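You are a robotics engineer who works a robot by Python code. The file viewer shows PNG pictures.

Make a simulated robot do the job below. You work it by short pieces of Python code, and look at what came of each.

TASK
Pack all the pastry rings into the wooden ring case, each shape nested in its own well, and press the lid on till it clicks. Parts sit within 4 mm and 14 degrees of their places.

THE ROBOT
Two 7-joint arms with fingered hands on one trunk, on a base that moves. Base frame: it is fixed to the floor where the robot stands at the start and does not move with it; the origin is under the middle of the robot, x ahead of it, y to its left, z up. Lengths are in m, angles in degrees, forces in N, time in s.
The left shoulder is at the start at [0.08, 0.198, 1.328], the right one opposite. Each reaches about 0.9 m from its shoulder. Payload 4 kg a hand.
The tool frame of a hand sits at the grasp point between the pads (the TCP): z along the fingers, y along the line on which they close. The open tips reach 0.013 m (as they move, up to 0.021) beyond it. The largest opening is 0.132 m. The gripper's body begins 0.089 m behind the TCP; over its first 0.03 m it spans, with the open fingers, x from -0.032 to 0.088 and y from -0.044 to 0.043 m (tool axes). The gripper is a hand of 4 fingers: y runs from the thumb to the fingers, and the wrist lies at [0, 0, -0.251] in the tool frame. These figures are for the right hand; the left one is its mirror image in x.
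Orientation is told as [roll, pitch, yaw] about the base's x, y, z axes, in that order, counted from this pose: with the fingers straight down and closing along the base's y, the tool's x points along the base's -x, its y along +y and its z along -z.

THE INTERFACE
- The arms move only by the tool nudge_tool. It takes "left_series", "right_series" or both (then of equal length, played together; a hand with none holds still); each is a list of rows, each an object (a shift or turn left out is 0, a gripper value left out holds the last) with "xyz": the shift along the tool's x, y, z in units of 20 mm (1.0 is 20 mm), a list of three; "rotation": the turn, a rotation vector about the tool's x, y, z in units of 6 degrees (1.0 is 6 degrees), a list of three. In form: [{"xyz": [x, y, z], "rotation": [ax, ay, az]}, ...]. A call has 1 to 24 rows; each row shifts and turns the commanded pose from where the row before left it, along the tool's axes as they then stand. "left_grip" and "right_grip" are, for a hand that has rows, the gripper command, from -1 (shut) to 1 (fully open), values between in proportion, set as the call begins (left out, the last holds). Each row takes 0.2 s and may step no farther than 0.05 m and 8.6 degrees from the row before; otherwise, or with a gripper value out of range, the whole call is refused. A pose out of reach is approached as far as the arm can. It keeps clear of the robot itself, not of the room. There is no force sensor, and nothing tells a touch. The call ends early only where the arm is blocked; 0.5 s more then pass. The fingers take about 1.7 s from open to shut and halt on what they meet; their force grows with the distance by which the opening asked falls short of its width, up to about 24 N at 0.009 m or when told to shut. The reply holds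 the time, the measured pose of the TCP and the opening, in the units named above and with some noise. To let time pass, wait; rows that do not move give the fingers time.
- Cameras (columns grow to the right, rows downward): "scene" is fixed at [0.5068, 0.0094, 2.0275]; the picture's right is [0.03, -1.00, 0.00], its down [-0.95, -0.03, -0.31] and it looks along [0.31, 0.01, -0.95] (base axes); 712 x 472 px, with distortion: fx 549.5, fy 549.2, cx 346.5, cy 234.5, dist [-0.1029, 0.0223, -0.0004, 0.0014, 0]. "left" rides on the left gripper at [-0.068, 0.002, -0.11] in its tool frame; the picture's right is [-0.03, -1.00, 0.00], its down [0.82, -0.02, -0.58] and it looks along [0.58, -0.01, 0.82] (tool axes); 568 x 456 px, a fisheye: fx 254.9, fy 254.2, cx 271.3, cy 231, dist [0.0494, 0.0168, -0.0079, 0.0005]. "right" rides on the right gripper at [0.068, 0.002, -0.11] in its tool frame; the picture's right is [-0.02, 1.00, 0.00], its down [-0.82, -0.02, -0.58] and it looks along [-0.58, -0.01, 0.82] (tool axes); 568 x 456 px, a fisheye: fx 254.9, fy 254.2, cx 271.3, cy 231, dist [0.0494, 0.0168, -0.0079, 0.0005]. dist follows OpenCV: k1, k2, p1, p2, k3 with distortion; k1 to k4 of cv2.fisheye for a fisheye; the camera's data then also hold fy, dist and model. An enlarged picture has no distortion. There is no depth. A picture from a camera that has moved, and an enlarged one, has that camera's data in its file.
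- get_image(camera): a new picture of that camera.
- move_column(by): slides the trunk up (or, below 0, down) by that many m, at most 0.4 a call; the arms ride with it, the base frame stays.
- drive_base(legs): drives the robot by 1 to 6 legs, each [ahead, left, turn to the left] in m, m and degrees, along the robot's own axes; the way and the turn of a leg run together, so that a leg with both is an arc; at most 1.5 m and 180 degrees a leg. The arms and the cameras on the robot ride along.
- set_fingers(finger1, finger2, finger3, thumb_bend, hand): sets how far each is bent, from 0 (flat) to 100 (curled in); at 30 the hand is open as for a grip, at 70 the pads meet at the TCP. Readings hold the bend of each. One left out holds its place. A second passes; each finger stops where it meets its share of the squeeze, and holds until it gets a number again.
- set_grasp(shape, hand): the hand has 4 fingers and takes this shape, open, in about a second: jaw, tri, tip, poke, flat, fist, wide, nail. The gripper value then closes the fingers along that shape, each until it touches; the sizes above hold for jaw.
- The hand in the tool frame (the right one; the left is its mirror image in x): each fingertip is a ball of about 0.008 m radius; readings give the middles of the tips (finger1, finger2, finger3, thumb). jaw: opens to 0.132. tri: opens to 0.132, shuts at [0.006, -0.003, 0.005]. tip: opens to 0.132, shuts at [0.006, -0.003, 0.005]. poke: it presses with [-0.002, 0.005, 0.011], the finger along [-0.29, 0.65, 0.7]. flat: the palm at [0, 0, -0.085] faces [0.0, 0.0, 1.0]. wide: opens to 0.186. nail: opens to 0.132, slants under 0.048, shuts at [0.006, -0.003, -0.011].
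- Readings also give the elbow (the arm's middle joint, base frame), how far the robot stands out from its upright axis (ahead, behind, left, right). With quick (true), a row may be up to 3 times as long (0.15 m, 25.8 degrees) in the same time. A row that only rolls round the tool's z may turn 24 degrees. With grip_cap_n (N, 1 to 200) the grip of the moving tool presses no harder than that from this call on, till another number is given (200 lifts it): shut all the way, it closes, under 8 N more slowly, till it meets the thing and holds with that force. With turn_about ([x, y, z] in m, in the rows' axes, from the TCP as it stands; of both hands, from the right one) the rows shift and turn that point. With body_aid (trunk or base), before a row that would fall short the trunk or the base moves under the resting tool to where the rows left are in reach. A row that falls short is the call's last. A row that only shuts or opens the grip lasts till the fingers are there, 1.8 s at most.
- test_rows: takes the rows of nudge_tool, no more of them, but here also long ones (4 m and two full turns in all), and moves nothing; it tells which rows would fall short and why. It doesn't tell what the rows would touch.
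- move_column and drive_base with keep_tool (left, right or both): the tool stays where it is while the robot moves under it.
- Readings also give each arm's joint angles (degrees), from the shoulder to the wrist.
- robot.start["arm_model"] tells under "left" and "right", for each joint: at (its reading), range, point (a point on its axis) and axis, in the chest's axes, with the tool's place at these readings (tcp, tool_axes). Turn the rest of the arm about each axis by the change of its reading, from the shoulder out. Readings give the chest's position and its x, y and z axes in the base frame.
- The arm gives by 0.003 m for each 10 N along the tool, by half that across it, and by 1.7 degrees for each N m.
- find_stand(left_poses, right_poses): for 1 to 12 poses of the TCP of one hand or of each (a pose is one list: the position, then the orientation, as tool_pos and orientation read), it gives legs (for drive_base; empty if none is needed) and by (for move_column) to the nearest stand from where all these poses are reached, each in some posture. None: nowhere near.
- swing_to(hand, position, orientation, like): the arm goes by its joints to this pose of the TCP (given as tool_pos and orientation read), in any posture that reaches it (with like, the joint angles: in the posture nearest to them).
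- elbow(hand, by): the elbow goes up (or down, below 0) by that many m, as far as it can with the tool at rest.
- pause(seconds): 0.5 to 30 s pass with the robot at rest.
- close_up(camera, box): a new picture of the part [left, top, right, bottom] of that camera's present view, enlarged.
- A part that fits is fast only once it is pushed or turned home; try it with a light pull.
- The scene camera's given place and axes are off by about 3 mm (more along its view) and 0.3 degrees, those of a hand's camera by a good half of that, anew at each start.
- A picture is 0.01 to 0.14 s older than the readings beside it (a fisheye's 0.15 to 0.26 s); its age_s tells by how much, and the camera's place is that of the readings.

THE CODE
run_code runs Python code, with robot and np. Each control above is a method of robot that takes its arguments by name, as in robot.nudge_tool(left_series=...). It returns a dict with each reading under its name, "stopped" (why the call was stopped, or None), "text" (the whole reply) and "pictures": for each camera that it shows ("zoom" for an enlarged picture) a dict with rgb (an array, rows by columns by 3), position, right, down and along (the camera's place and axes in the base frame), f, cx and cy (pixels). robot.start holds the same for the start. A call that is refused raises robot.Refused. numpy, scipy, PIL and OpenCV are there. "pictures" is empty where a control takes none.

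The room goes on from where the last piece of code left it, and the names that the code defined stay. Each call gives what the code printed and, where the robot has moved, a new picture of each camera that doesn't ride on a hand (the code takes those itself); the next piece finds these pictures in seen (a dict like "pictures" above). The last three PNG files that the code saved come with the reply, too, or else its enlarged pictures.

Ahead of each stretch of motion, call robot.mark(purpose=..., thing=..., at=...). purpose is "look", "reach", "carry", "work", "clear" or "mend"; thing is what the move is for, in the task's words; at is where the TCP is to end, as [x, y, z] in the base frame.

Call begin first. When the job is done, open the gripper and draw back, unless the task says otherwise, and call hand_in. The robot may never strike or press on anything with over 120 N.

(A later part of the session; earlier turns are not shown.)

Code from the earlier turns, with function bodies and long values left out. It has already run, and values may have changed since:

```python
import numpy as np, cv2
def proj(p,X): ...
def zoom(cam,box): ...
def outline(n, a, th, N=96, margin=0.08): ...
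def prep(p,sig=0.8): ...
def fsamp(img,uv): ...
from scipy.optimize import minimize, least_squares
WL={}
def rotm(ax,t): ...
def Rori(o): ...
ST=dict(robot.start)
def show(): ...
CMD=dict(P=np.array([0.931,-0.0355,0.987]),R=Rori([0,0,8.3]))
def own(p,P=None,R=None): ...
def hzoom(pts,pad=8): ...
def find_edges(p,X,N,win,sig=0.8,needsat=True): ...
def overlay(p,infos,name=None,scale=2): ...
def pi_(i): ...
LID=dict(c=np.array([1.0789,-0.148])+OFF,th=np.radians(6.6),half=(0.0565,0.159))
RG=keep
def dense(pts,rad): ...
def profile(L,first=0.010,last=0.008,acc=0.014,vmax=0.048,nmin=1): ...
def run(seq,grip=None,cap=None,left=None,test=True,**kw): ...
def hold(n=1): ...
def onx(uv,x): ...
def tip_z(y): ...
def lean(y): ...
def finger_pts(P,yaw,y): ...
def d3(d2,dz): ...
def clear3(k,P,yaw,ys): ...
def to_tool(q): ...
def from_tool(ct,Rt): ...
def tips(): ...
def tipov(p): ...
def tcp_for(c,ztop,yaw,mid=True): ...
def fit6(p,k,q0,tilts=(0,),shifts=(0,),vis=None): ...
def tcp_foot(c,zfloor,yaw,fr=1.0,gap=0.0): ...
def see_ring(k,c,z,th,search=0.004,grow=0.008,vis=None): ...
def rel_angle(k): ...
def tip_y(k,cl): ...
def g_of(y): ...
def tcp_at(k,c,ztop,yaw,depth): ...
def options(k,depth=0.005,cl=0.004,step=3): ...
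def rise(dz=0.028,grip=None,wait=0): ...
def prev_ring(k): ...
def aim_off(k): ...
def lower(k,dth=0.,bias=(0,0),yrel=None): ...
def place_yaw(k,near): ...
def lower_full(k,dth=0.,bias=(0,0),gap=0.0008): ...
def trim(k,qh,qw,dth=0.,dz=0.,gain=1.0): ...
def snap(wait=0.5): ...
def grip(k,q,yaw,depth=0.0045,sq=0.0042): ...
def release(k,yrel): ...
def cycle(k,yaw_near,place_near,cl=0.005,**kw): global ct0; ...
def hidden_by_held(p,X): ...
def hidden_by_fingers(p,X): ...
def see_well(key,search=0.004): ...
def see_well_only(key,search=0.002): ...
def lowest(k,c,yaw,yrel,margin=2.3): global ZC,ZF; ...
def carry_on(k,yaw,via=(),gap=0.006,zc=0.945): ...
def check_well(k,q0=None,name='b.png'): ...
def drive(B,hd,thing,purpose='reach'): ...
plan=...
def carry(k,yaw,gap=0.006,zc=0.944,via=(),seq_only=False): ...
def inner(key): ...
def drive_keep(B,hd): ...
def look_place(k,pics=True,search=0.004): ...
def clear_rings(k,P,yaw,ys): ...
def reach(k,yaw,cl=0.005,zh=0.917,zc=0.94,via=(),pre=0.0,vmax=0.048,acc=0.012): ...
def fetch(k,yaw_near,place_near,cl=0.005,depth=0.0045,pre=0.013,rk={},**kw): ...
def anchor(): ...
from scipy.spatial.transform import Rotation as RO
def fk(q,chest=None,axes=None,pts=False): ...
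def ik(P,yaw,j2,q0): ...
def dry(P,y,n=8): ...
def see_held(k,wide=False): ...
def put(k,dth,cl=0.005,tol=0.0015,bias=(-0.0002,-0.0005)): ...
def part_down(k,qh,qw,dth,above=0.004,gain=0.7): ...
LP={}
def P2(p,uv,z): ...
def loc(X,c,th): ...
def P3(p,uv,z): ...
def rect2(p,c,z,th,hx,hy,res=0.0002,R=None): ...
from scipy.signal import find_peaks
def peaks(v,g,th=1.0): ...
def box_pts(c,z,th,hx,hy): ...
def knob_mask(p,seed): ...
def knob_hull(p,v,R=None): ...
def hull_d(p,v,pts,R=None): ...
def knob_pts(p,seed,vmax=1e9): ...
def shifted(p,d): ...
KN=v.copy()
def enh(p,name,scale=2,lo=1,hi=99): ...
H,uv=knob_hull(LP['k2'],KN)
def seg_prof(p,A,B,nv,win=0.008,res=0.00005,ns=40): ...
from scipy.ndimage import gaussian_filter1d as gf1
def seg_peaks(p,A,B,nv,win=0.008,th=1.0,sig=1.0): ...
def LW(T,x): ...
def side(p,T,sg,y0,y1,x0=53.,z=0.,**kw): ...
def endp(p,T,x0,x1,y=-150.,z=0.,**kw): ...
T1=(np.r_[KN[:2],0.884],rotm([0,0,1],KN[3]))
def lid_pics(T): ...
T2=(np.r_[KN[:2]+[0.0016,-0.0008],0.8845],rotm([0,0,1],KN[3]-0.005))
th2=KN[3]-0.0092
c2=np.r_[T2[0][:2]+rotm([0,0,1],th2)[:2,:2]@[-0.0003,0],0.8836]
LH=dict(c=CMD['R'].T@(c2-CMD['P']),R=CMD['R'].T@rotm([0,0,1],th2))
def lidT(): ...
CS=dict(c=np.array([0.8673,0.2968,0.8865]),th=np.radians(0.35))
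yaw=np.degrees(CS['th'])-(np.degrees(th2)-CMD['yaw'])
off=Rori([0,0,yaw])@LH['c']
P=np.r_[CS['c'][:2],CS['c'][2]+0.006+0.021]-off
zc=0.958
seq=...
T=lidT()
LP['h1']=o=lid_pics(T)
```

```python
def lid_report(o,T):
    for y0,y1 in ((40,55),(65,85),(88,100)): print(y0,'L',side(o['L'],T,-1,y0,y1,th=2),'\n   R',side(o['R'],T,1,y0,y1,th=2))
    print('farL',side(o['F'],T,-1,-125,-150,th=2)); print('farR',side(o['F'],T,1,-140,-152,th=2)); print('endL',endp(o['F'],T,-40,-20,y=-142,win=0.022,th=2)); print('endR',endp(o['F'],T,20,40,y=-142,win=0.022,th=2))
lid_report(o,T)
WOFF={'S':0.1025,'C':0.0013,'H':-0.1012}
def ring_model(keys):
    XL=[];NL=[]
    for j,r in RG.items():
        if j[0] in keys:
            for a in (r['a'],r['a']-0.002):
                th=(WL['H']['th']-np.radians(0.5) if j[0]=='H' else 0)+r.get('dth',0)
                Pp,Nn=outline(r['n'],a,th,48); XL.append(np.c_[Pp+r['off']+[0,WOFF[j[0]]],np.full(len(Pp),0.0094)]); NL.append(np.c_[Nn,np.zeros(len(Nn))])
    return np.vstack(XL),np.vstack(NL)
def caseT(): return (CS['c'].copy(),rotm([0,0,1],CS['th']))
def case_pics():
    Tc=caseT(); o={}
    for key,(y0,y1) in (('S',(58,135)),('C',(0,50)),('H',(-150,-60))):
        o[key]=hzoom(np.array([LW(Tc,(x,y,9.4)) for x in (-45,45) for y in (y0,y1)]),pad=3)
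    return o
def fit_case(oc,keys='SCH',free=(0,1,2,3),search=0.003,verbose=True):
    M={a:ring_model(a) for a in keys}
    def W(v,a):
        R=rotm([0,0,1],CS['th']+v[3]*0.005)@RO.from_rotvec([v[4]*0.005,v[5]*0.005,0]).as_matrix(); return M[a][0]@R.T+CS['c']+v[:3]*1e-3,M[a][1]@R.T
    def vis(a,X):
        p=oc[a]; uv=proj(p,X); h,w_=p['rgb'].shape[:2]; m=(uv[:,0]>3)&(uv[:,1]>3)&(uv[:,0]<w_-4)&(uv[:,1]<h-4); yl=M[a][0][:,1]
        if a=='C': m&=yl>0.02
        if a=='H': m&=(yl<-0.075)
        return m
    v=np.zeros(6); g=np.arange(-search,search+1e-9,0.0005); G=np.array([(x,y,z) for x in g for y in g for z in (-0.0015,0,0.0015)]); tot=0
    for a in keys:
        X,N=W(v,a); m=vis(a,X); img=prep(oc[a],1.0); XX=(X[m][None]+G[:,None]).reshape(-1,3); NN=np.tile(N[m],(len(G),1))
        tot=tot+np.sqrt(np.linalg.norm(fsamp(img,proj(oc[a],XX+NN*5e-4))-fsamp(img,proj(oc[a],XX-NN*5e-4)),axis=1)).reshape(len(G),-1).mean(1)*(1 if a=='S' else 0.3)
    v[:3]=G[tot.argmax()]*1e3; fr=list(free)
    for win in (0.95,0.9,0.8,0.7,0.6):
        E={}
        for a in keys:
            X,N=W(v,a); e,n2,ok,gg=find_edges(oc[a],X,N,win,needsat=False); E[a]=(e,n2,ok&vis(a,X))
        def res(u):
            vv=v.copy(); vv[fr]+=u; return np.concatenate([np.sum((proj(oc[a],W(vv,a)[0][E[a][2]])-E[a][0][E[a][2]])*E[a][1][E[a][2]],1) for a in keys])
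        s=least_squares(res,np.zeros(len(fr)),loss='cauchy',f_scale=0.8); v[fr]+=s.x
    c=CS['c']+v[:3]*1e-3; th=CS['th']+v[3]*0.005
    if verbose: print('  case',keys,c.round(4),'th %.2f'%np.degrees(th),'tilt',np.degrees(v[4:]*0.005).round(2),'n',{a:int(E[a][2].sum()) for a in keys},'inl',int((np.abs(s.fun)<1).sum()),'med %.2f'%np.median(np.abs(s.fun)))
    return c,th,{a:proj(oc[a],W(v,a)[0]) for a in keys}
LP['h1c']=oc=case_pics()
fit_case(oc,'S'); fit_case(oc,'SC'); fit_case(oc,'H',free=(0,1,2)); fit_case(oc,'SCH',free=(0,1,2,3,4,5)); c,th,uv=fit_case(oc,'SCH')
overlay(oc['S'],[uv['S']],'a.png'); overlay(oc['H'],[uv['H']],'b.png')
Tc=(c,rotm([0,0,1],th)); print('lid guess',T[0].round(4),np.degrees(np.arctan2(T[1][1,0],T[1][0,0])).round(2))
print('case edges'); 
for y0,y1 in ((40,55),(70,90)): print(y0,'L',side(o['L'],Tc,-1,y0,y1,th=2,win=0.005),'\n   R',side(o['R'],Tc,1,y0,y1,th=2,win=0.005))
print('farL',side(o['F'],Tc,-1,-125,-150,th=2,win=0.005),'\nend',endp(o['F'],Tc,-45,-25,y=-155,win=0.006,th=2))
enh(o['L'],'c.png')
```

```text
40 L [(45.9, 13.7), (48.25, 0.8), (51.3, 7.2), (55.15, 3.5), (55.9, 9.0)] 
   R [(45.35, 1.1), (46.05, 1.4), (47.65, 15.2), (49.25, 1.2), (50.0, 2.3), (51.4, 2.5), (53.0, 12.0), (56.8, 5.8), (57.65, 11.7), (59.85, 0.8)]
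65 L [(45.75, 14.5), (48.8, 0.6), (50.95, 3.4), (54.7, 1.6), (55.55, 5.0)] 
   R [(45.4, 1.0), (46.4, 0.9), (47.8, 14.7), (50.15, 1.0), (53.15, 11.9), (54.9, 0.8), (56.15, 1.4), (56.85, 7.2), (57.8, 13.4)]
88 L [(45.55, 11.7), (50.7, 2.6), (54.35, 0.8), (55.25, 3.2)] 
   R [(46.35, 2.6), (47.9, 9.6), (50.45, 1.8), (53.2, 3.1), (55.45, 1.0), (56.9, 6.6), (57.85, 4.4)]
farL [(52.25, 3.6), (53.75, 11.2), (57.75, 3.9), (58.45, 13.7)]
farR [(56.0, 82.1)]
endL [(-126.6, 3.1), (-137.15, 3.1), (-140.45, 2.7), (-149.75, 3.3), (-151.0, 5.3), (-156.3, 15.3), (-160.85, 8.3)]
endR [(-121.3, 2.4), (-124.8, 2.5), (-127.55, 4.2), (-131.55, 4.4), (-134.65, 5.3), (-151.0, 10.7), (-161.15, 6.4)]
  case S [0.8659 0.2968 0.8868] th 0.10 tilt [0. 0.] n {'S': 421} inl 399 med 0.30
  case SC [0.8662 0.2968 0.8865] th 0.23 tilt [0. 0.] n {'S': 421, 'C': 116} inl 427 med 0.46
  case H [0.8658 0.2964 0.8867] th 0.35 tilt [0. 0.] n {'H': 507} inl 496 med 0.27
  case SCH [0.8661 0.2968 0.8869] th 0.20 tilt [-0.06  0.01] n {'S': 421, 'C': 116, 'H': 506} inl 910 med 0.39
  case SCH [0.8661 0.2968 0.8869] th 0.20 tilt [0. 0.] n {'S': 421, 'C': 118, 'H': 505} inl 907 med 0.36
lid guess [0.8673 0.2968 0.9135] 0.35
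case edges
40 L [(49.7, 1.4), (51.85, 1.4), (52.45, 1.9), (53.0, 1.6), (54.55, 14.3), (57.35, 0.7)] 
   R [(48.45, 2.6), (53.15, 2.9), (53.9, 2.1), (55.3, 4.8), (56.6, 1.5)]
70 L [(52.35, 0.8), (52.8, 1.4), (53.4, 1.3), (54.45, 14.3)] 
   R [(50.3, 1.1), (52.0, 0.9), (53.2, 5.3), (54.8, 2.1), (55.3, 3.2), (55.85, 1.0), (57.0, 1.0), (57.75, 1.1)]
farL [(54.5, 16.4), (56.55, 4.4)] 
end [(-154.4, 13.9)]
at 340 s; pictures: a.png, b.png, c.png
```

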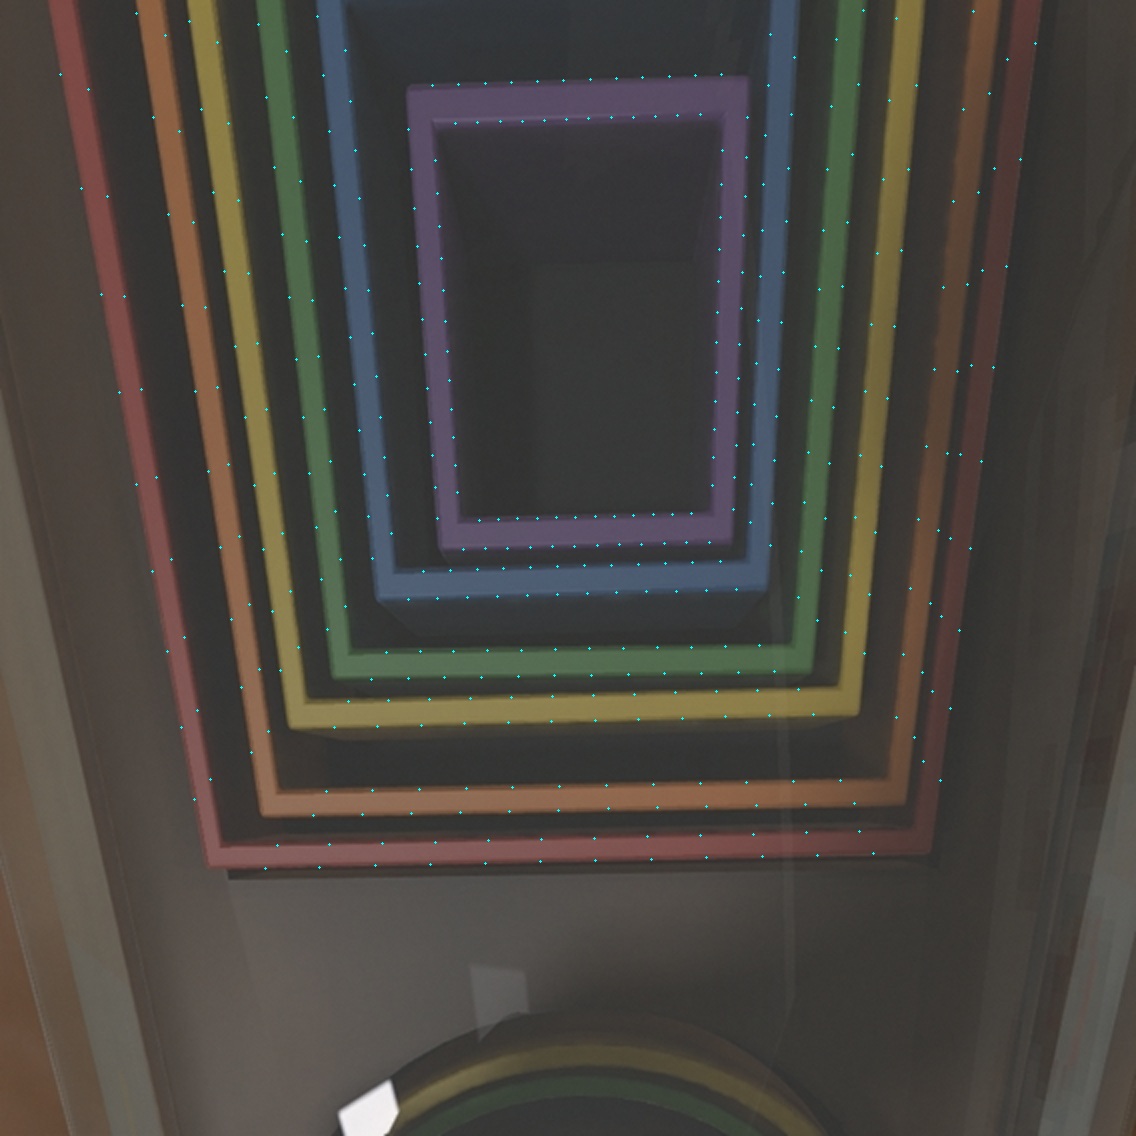

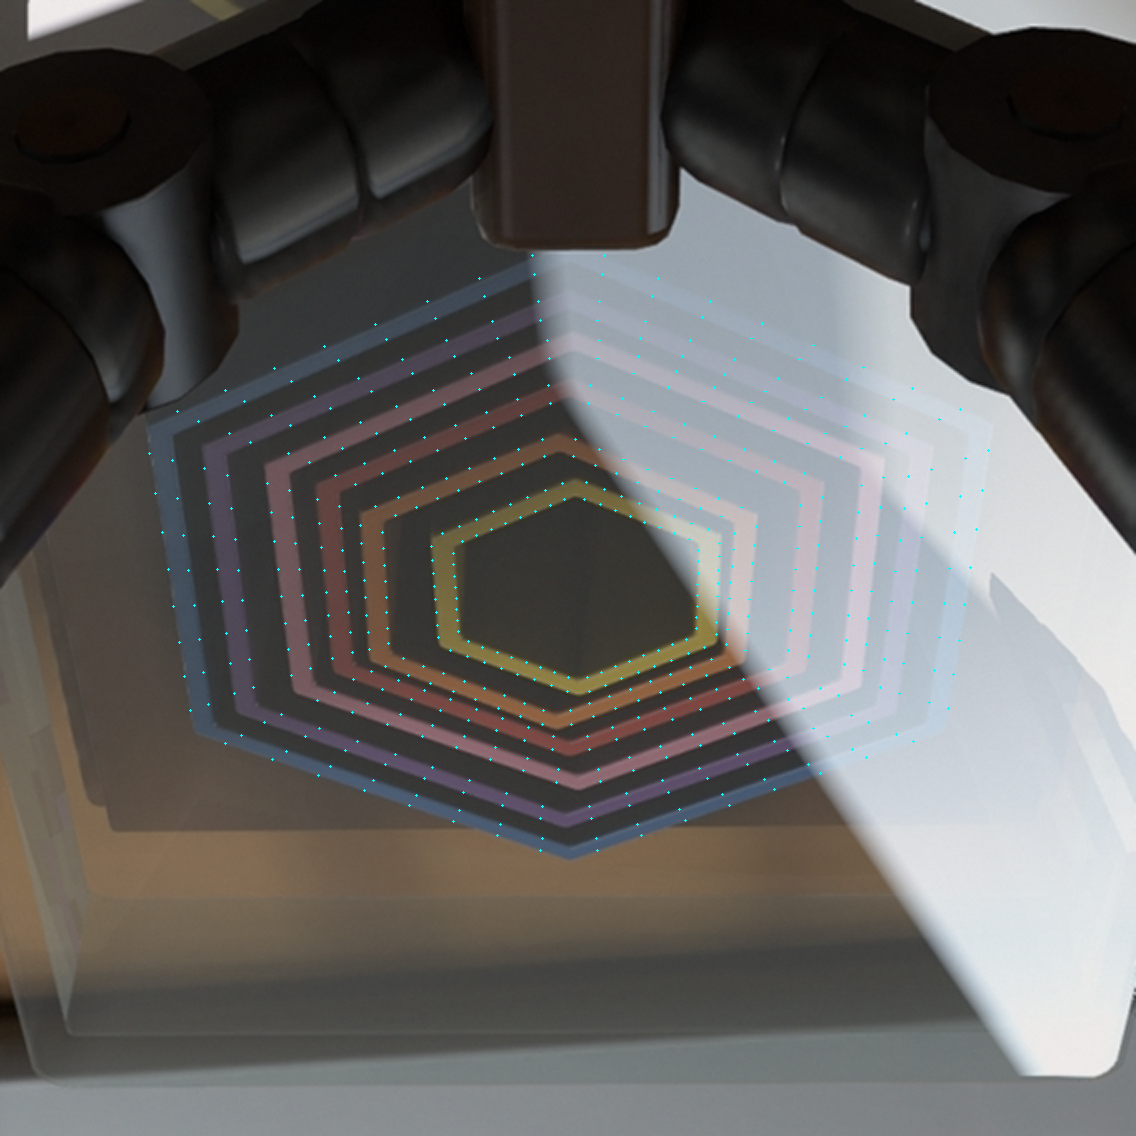

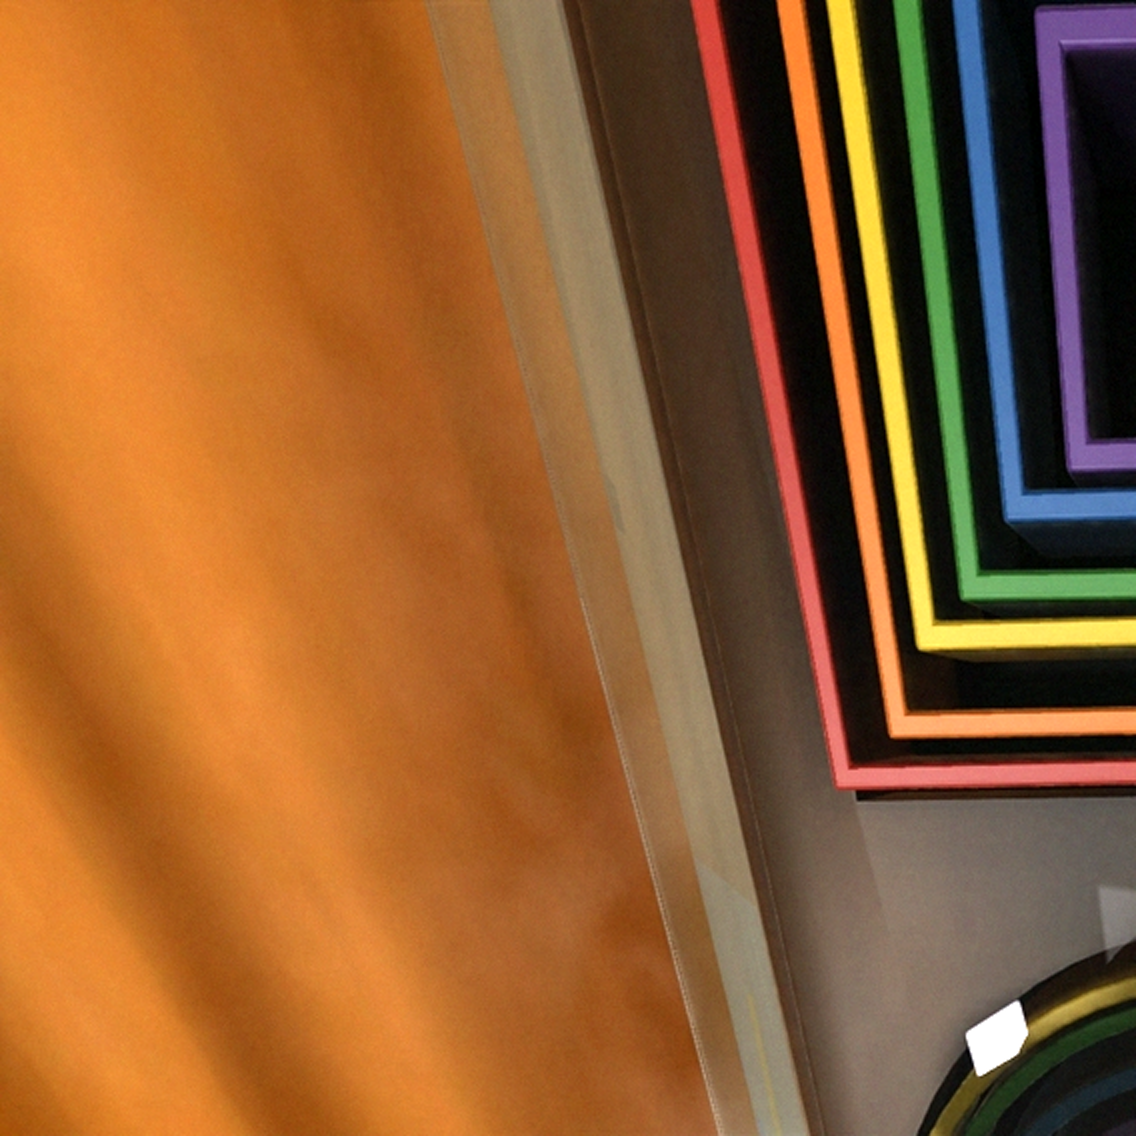

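```python
CS['c']=c.copy(); CS['th']=th
def set_lid(T,dx,dth,dz=0.,dy=0.):
    cw=T[0]+T[1]@np.array([dx,dy,dz])*1e-3; Rw=T[1]@rotm([0,0,1],np.radians(dth)); LH['c']=CMD['R'].T@(cw-CMD['P']); LH['R']=CMD['R'].T@Rw
set_lid(T,0.45,-0.53,0.6)
def lid_to(bottom_above,d=(0.0002,0.0001)):
    T=lidT(); thl=np.arctan2(T[1][1,0],T[1][0,0]); yaw=CMD['yaw']+np.degrees(CS['th']-thl)
    return np.r_[CS['c'][:2]+d,CS['c'][2]+bottom_above+0.021]-Rori([0,0,yaw])@LH['c'],yaw
P,yaw=lid_to(0.0028); print((P-CMD['P'])*1e3,yaw-CMD['yaw'])
robot.mark(purpose='carry',thing='lid',at=[float(P[0]),float(P[1]),0.918])
run([(np.r_[P[:2],CMD['P'][2]-0.0015],yaw),(P,yaw)]); snap()
def near_pk(L,x,win=0.7):
    c_=[t for t in L if abs(t[0]-x)<win]; return max(c_,key=lambda t:t[1])[0] if c_ else np.nan
def measure_lid(tag):
    T=lidT(); o=lid_pics(T); oc=case_pics(); LP[tag]=o; LP[tag+'c']=oc; lid_report(o,T); c,th,uv=fit_case(oc,'SCH'); Tc=(c,rotm([0,0,1],th))
    print('  lid model - case',((T[0]-c)*1e3).round(1),'dth %.2f'%np.degrees(np.arctan2(T[1][1,0],T[1][0,0])-th))
    return T,o,oc,c,th
T,o,oc,c,th=measure_lid('h2'); overlay(o['F'],[],'a.png'); enh(o['L'],'b.png',scale=1); enh(o['R'],'c.png',scale=1)
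```

```text
[-1.45613106  0.03935937 -3.35363297] 0.3800567734034388
  t 341.1 rows 2 err [-2.2  3.4  1.2] ori [ 0.  -0.1  0.2] w 7.1 chest z 1.3063
40 L [(45.35, 11.4), (46.8, 6.0), (49.95, 0.8), (51.95, 7.6), (55.65, 3.3), (56.5, 9.3)] 
   R [(45.2, 1.4), (46.5, 12.2), (48.1, 1.2), (48.85, 2.1), (50.25, 2.1), (51.9, 12.2), (55.6, 5.5), (56.5, 12.7)]
65 L [(45.5, 12.3), (46.7, 3.9), (48.6, 0.7), (51.85, 3.5), (55.55, 1.7), (56.4, 5.5)] 
   R [(46.4, 12.9), (48.85, 1.3), (51.75, 12.1), (53.4, 0.7), (54.7, 1.1), (55.45, 7.2), (56.35, 13.8)]
88 L [(45.65, 10.6), (46.65, 3.9), (51.8, 2.6), (55.45, 0.7), (56.3, 3.4)] 
   R [(45.2, 1.4), (46.3, 11.8), (48.9, 2.0), (51.65, 3.4), (52.85, 0.9), (55.35, 6.5), (56.3, 4.8)]
farL [(51.35, 3.0), (52.65, 9.4), (57.35, 10.3)]
farR [(45.45, 3.1), (56.7, 88.8)]
endL [(-126.0, 3.3), (-140.75, 3.0), (-143.85, 2.7), (-149.1, 3.3), (-150.35, 7.2), (-160.05, 18.8)]
endR [(-121.1, 2.4), (-123.95, 2.3), (-126.4, 4.2), (-137.1, 5.4), (-149.05, 3.7), (-150.25, 4.4), (-153.5, 12.8), (-159.95, 6.5)]
  case SCH [0.8662 0.2964 0.8855] th 0.00 tilt [0. 0.] n {'S': 421, 'C': 70, 'H': 366} inl 589 med 0.61
  lid model - case [ 0.1  0.4 25.2] dth 0.20
at 342 s; pictures: scene, a.png, b.png, c.png
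```

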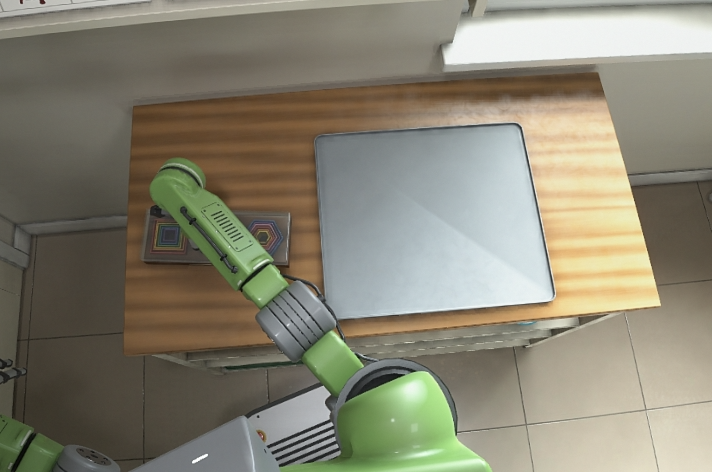

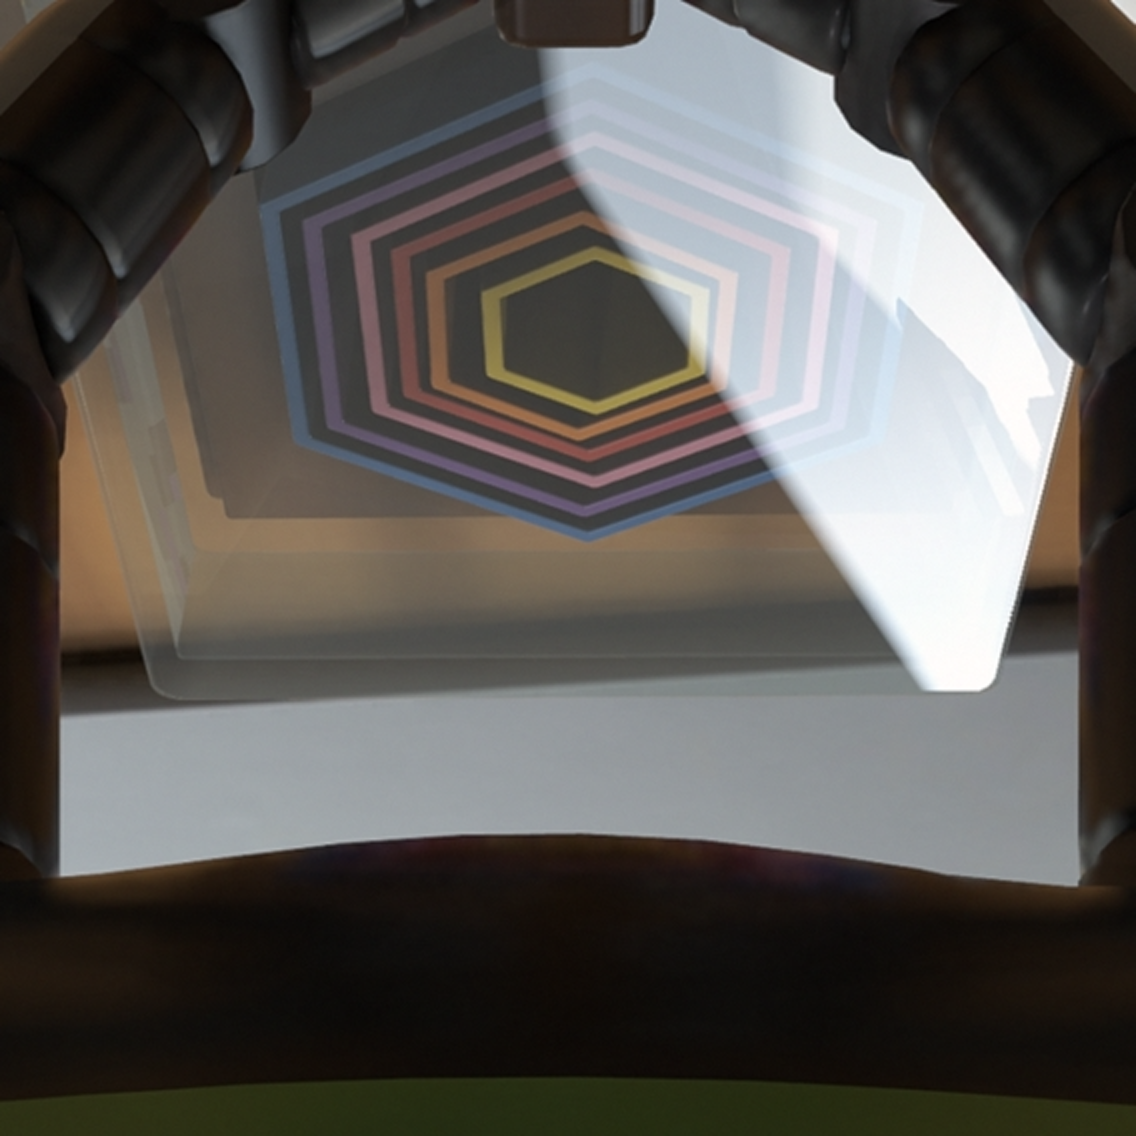

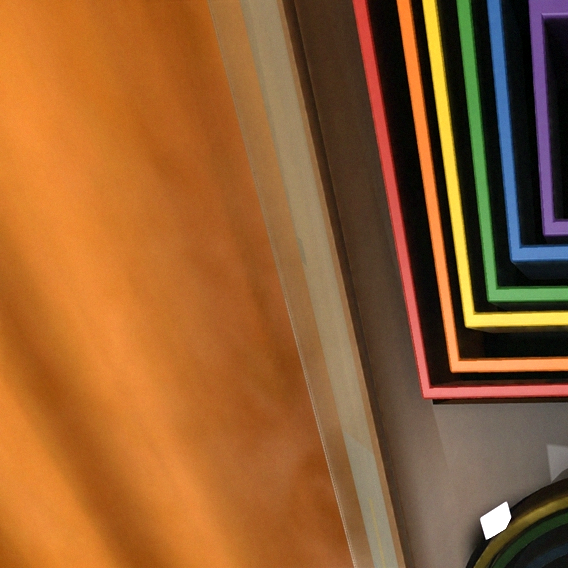

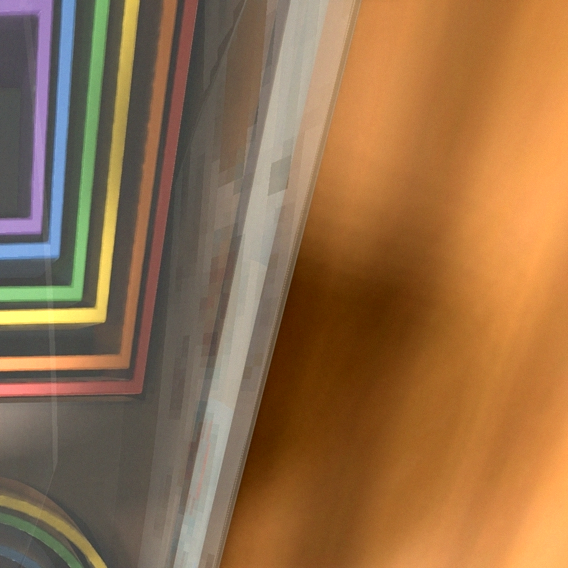

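```python
def case_ends(oc,search=0.004):
    cS,tS,uS=fit_case(oc,'S',search=search); cH,tH,uH=fit_case(oc,'H',search=search)
    pS=cS+rotm([0,0,1],tS)@[0,WOFF['S'],0]; pH=cH+rotm([0,0,1],tH)@[0,WOFF['H'],0]; d=pS-pH; th=np.arctan2(-d[0],d[1]); c=pH+d*(-WOFF['H']/(WOFF['S']-WOFF['H']))
    print('  S',pS.round(4),'H',pH.round(4),'-> c',c.round(4),'th %.2f'%np.degrees(th),'len %.1f'%(np.linalg.norm(d)*1e3)); return c,th,uS['S'],uH['H']
c,th,uS,uH=case_ends(oc); overlay(oc['S'],[uS],'a.png',scale=1); overlay(oc['H'],[uH],'b.png',scale=1)
Tc=(c,rotm([0,0,1],th))
print('  lid model - case',((T[0]-c)*1e3).round(1),'dth %.2f'%np.degrees(np.arctan2(T[1][1,0],T[1][0,0])-th))
for y0,y1 in ((40,55),(70,90)): print(y0,'L',side(o['L'],Tc,-1,y0,y1,th=2,win=0.005),'\n   R',side(o['R'],Tc,1,y0,y1,th=2,win=0.005))
print('farL',side(o['F'],Tc,-1,-125,-150,th=2,win=0.005),'\nend',endp(o['F'],Tc,-45,-25,y=-155,win=0.006,th=2))
show()
```

```text
case S [0.8671 0.2963 0.8862] th 0.48 tilt [0. 0.] n {'S': 421} inl 402 med 0.30
  case H [0.8673 0.2959 0.8861] th 0.55 tilt [0. 0.] n {'H': 503} inl 495 med 0.27
  S [0.8662 0.3988 0.8862] H [0.8682 0.1947 0.8861] -> c [0.8672 0.2961 0.8862] th 0.57 len 204.1
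  lid model - case [-0.9  0.7 24.6] dth -0.37
40 L [(49.95, 1.4), (52.1, 2.1), (54.75, 11.9), (56.45, 5.7)] 
   R [(50.4, 2.4), (53.25, 4.2), (55.05, 13.1), (56.9, 1.6), (57.7, 2.1)]
70 L [(51.25, 0.6), (52.85, 2.6), (54.75, 12.0), (56.1, 4.0)] 
   R [(48.6, 1.1), (53.25, 4.8), (55.15, 12.8)]
farL [(52.85, 0.8), (54.65, 16.8), (57.65, 1.4)] 
end [(-154.5, 14.9)]
t 341.6 tcp [0.8628, 0.3014, 0.9279] [0.0, 0.0, -88.6] w 0.0071 chest [0.3473, 0.0996, 1.3063] q [-19.6, 10.0, 83.0, 2.8, 39.5, -117.6, 82.2]
at 342 s; pictures: a.png, b.png
```

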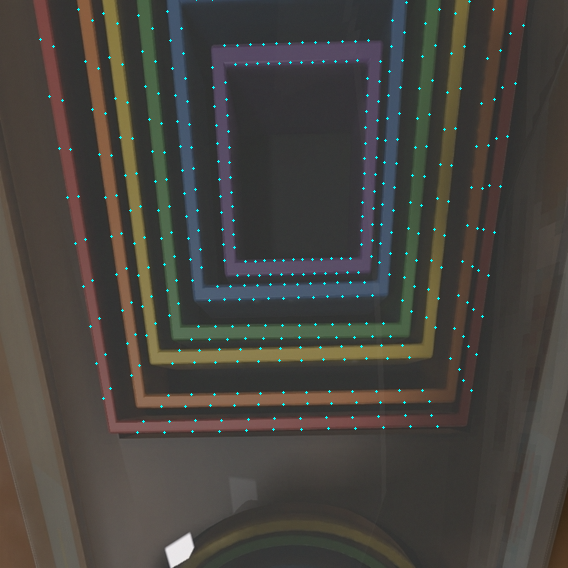

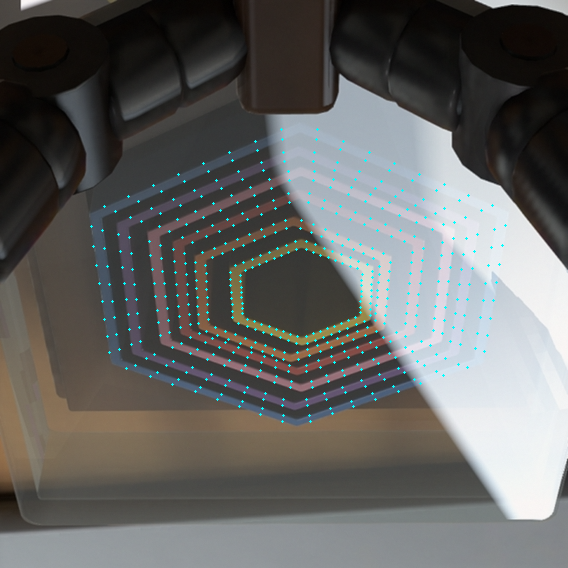

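```python
CS['c']=c.copy(); CS['th']=th
P=CMD['P']+[0.0008,-0.0004,-0.0018]; yaw=CMD['yaw']+0.62
run([(P,yaw)]); snap()
def lid_state(tag,report=False):
    T=lidT(); o=lid_pics(T); oc=case_pics(); LP[tag]=o; LP[tag+'c']=oc
    if report: lid_report(o,T)
    nL=[near_pk(side(o['L'],T,-1,a,b,th=2),56.5,0.65) for a,b in ((40,55),(65,85))]; nR=[near_pk(side(o['R'],T,1,a,b,th=2),56.5,0.65) for a,b in ((40,55),(65,85))]
    fL=near_pk(side(o['F'],T,-1,-125,-150,th=2),57.3,1.2); en=near_pk(endp(o['F'],T,20,40,y=-150,win=0.02,th=2),-160,3)
    print('  lid edges in hand: L',nL,'R',nR,'farL',fL,'end',en)
    c,th,uS,uH=case_ends(oc); d=(T[0]-c)*1e3; dth=np.arctan2(T[1][1,0],T[1][0,0])-th
    print('  lid - case',d.round(1),'dth %.2f'%np.degrees(dth),' x at square end %.1f, at hex end %.1f'%(d[0]-0.2-dth*156,d[0]-0.2+dth*156))
    CS['c']=c.copy(); CS['th']=th; return T,o,oc,d,dth
T,o,oc,d,dth=lid_state('h3'); overlay(o['F'],[],'a.png',scale=1); enh(o['L'],'b.png',scale=1); enh(o['R'],'c.png',scale=1)
```

```text
t 342.3 rows 1 err [-1.8  3.4  1.6] ori [ 0.1 -0.1  0.1] w 7.1 chest z 1.3064
  lid edges in hand: L [56.5, 56.4] R [56.5, 56.35] farL 57.35 end -159.9
  case S [0.8671 0.2964 0.8869] th 0.59 tilt [0. 0.] n {'S': 414} inl 392 med 0.33
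  case H [0.8674 0.2961 0.8866] th 0.66 tilt [0. 0.] n {'H': 501} inl 491 med 0.30
  S [0.8661 0.3989 0.8869] H [0.8686 0.1949 0.8866] -> c [0.8674 0.2963 0.8867] th 0.71 len 204.0
  lid - case [-0.3  0.2 22.2] dth 0.11  x at square end -0.7, at hex end -0.2
at 343 s; pictures: scene, a.png, b.png, c.png
```

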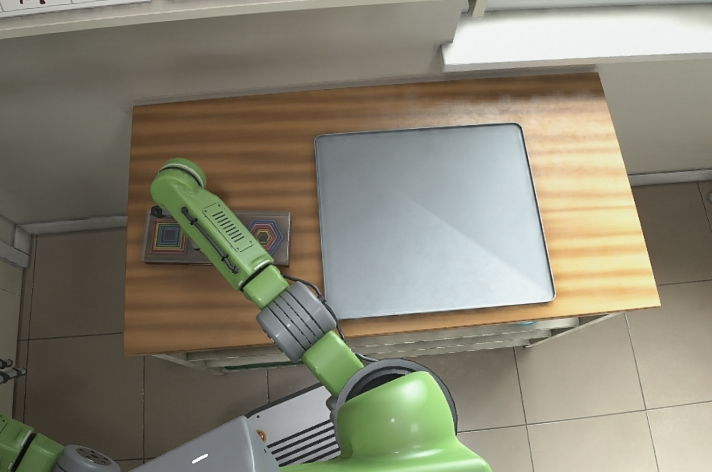

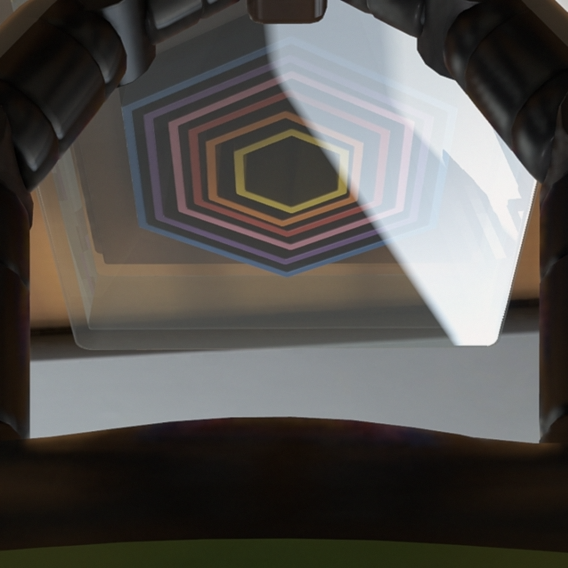

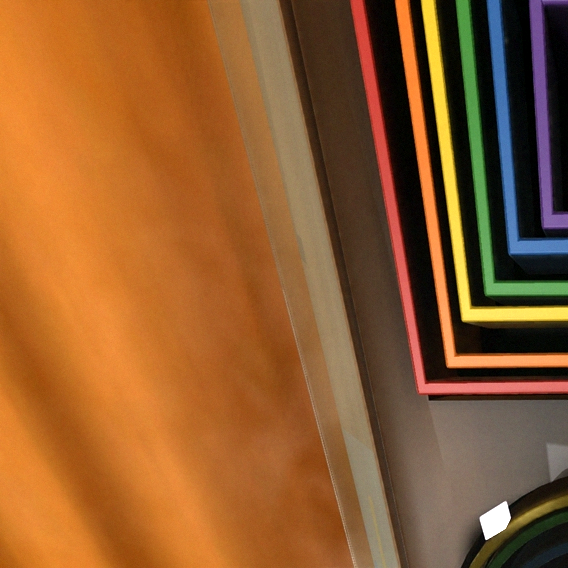

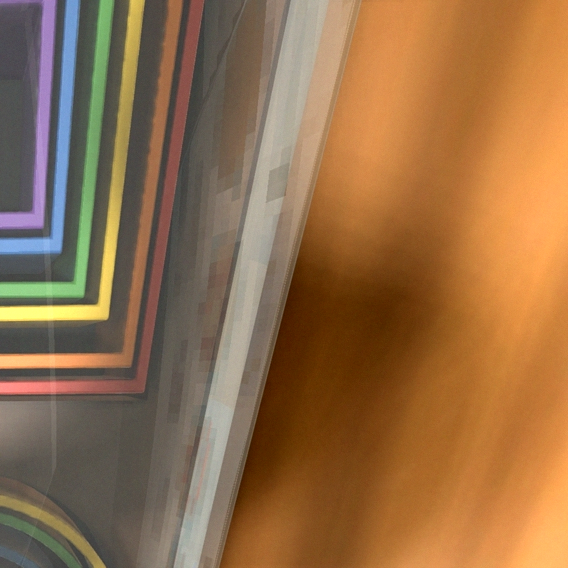

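```python
P0=CMD['P'].copy(); yaw=CMD['yaw']
robot.mark(purpose='carry',thing='lid',at=(P0+[0.0003,0,-0.0075]).tolist())
run([(P0+[0.0003,0,-dz],yaw) for dz in (0.0025,0.005,0.0075)]); snap(); tips()
T,o,oc,d,dth=lid_state('h4',report=True); overlay(o['F'],[],'a.png'); enh(o['L'],'b.png',scale=1)
LP['h4s']=zoom('scene',[125,175,305,295]); overlay(LP['h4s'],[],'c.png')
```

```text
t 343.8 rows 3 err [-1.4  3.7  4.7] ori [0.2 0.2 0.1] w 6.5 chest z 1.3064
  tips [[17.9, 13.1, 5.4], [-18.0, 12.2, 5.4], [-18.0, -10.7, 3.3], [20.0, -10.1, 5.8]] [67.0, 67.0, 68.0, 69.0] 344.3
40 L [(46.0, 1.8), (46.95, 9.2), (48.25, 4.6), (52.2, 6.8), (55.9, 3.1), (56.75, 9.8)] 
   R [(46.7, 12.4), (48.3, 1.8), (49.55, 2.4), (52.05, 12.3), (55.3, 5.2), (55.8, 4.9), (56.7, 14.3)]
65 L [(45.8, 0.6), (46.9, 10.1), (48.2, 5.2), (52.1, 3.1), (55.85, 1.5), (56.65, 5.1)] 
   R [(46.2, 2.4), (46.65, 14.1), (49.1, 0.9), (52.0, 10.8), (55.7, 6.6), (56.65, 13.2)]
88 L [(46.45, 2.4), (46.85, 11.2), (48.15, 4.5), (52.05, 2.7), (55.75, 0.7), (56.6, 3.2)] 
   R [(45.2, 1.0), (46.2, 3.7), (46.65, 11.6), (47.75, 1.4), (48.9, 2.0), (52.0, 3.7), (52.95, 1.0), (55.7, 6.0), (56.6, 4.5)]
farL [(47.3, 1.6), (51.2, 2.8), (52.6, 5.5), (55.65, 0.7), (57.2, 5.2)]
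farR [(45.45, 3.2), (56.2, 85.7)]
endL [(-122.25, 1.4), (-128.05, 9.9), (-149.3, 5.7), (-151.9, 3.3), (-157.85, 2.7), (-159.15, 23.6), (-160.7, 3.3), (-162.4, 3.0)]
endR [(-121.75, 3.6), (-128.05, 2.4), (-129.85, 2.6), (-143.0, 3.3), (-146.45, 2.7), (-147.95, 2.7), (-149.1, 8.8), (-157.85, 3.7), (-159.1, 15.2), (-163.3, 13.6)]
  lid edges in hand: L [56.75, 56.65] R [56.7, 56.65] farL 57.2 end -159.1
  case S [0.8668 0.2967 0.8837] th 0.59 tilt [0. 0.] n {'S': 413} inl 393 med 0.32
  case H [0.8669 0.2966 0.8845] th 0.70 tilt [0. 0.] n {'H': 492} inl 482 med 0.29
  S [0.8657 0.3992 0.8837] H [0.8681 0.1954 0.8845] -> c [0.8669 0.2967 0.8841] th 0.69 len 203.8
  lid - case [ 0.5 -0.2 17.3] dth 0.13  x at square end -0.1, at hex end 0.6
at 344 s; pictures: scene, a.png, b.png, c.png
```

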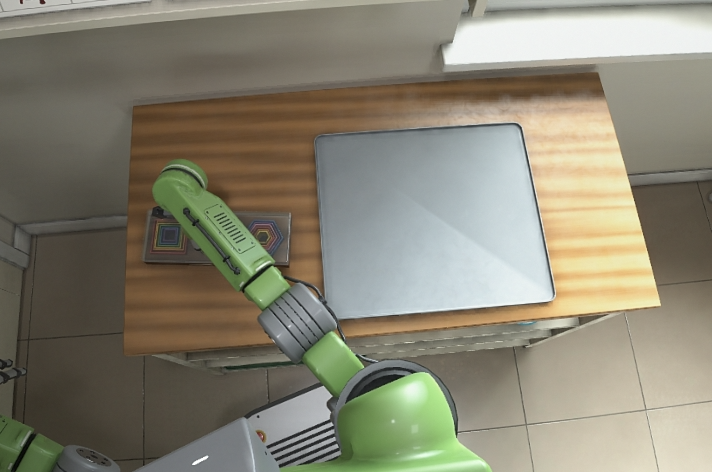

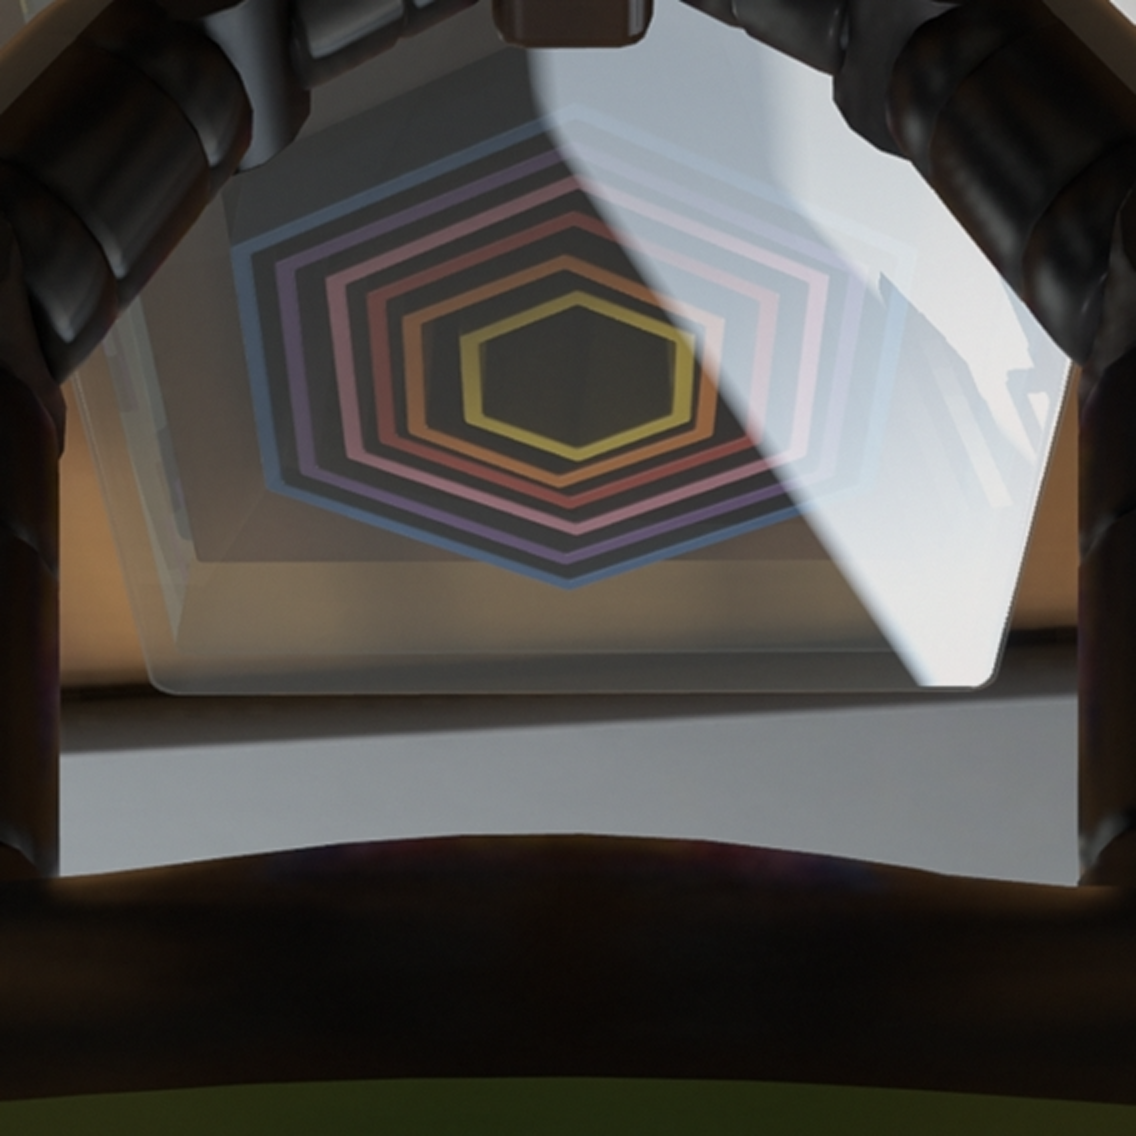

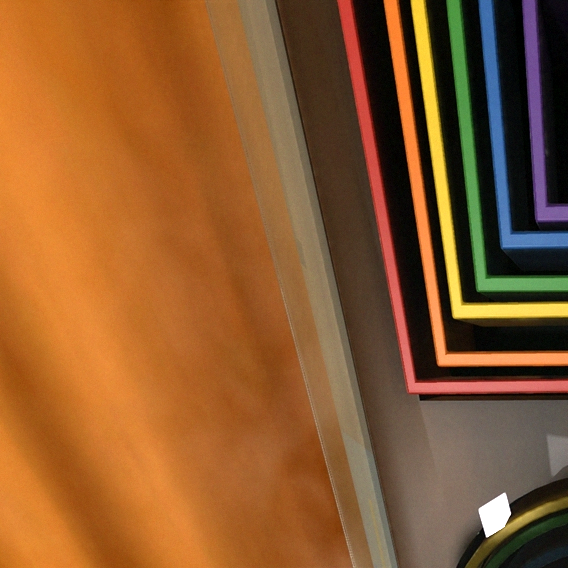

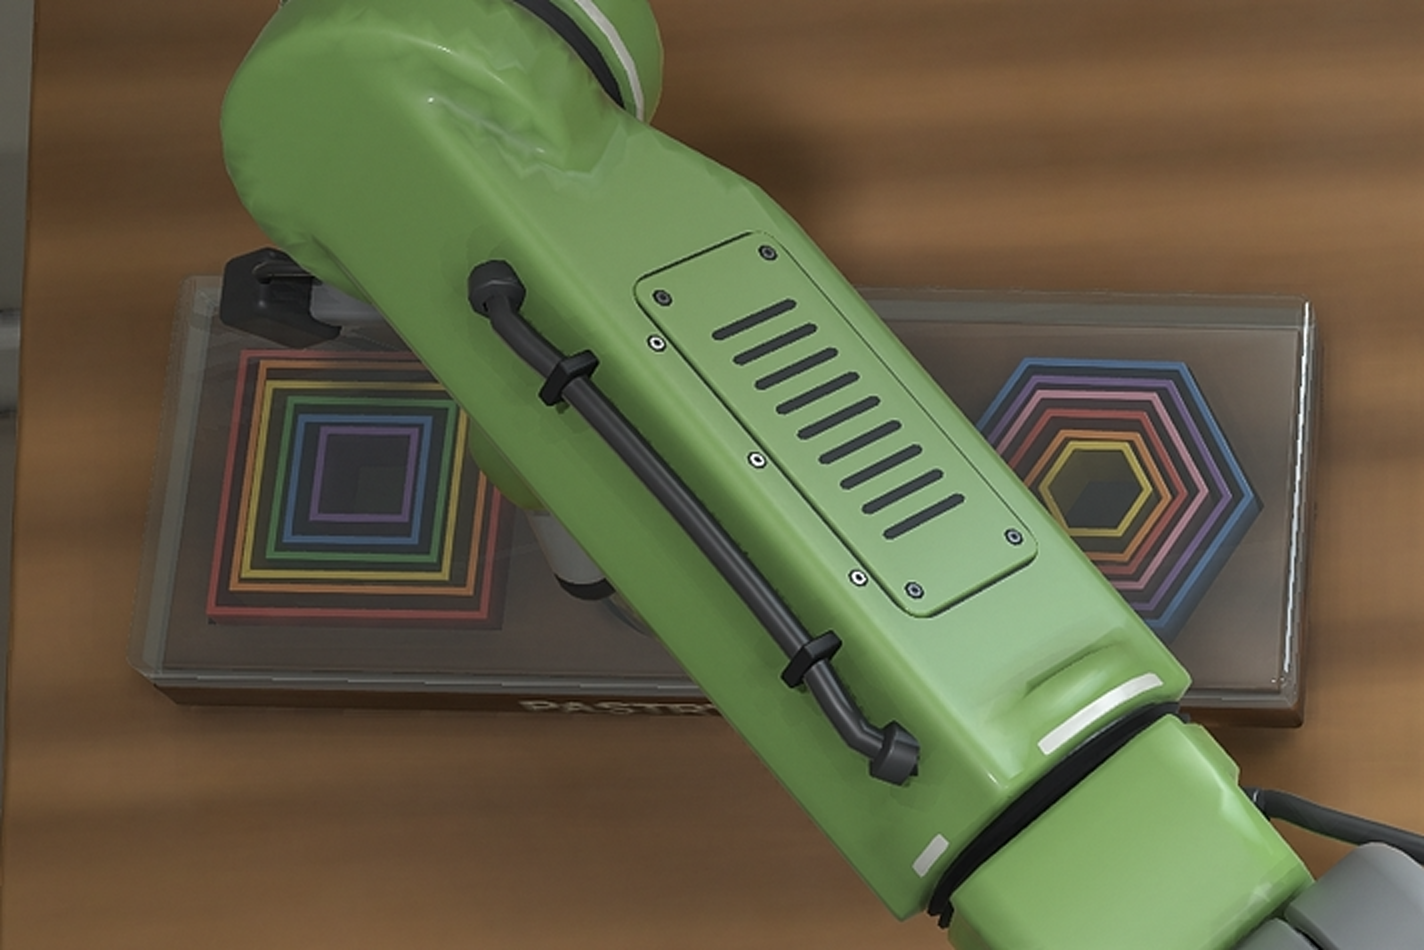

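```python
P1=CMD['P'].copy(); yaw=CMD['yaw']
robot.mark(purpose='work',thing='lid',at=(P1+[0,0,-0.009]).tolist())
run([(P1+[0,0,-dz],yaw) for dz in (0.0025,0.005,0.0072,0.009)]); snap(); tips()
def lid_h(tag):
    # height of the lid's top over the case's top, from both ends
    T=lidT(); o=lid_pics(T); CS['c'][2]=0.8867-(ST['right_tool_pos'][2]-CMD['P'][2]-0.0016); oc=case_pics(); LP[tag]=o; LP[tag+'c']=oc; lid_report(o,T)
    c,th,uS,uH=case_ends(oc); CS['c']=c.copy(); CS['th']=th; print('  model lid - case',((T[0]-c)*1e3).round(1),'dth %.2f'%np.degrees(np.arctan2(T[1][1,0],T[1][0,0])-th)); return T,o,oc
T,o,oc=lid_h('h5'); overlay(o['F'],[],'a.png'); overlay(o['K'],[],'b.png',scale=1)
LP['h5s']=zoom('scene',[125,175,305,295]); overlay(LP['h5s'],[],'c.png')
```

```text
t 345.2 rows 4 err [-1.5  3.  12.3] ori [0.6 0.3 0.1] w 6.7 chest z 1.3067
  tips [[17.9, 13.1, 5.4], [-18.0, 12.2, 5.4], [-18.0, -10.7, 3.3], [18.5, -10.2, 5.8]] [67.0, 68.0, 69.0, 69.0] 345.7
40 L [(46.95, 1.7), (47.6, 10.7), (49.25, 4.6), (52.75, 6.6), (56.55, 2.9), (57.4, 9.8)] 
   R [(45.9, 2.0), (46.45, 12.9), (48.65, 2.7), (50.1, 1.2), (51.9, 11.7), (55.15, 6.0), (55.7, 3.9), (56.55, 14.1)]
65 L [(47.45, 9.1), (49.1, 4.6), (52.65, 3.0), (56.4, 1.5), (57.25, 4.9)] 
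   R [(45.9, 2.5), (46.4, 14.8), (47.65, 0.7), (48.1, 0.7), (51.8, 10.3), (55.55, 6.0), (56.45, 12.6)]
88 L [(47.35, 8.0), (49.05, 4.2), (52.6, 2.5), (57.15, 3.0)] 
   R [(45.9, 4.3), (46.35, 11.5), (47.4, 1.5), (48.0, 1.7), (50.65, 0.9), (51.75, 3.6), (55.45, 5.6), (56.4, 4.4)]
farL [(48.4, 2.8), (52.25, 3.4), (53.5, 6.6), (56.55, 0.7), (57.15, 0.7), (58.15, 5.8)]
farR [(45.4, 0.6), (56.5, 89.2)]
endL [(-121.7, 1.6), (-125.35, 1.8), (-131.0, 9.9), (-150.1, 1.5), (-152.15, 6.0), (-161.0, 2.7), (-162.3, 24.9), (-163.65, 1.5)]
endR [(-123.9, 3.8), (-130.4, 2.4), (-132.6, 2.5), (-145.35, 3.6), (-148.8, 2.7), (-150.15, 2.2), (-151.3, 8.7), (-160.25, 4.2), (-161.5, 17.3), (-162.9, 2.7)]
  case S [0.8662 0.2962 0.8756] th 0.56 tilt [0. 0.] n {'S': 413} inl 395 med 0.30
  case H [0.866  0.2963 0.8772] th 0.95 tilt [0. 0.] n {'H': 500} inl 456 med 0.41
  S [0.8652 0.3986 0.8756] H [0.8677 0.1951 0.8772] -> c [0.8664 0.2962 0.8764] th 0.71 len 203.5
  model lid - case [ 1.   0.2 16. ] dth 0.11
at 346 s; pictures: scene, a.png, b.png, c.png
```

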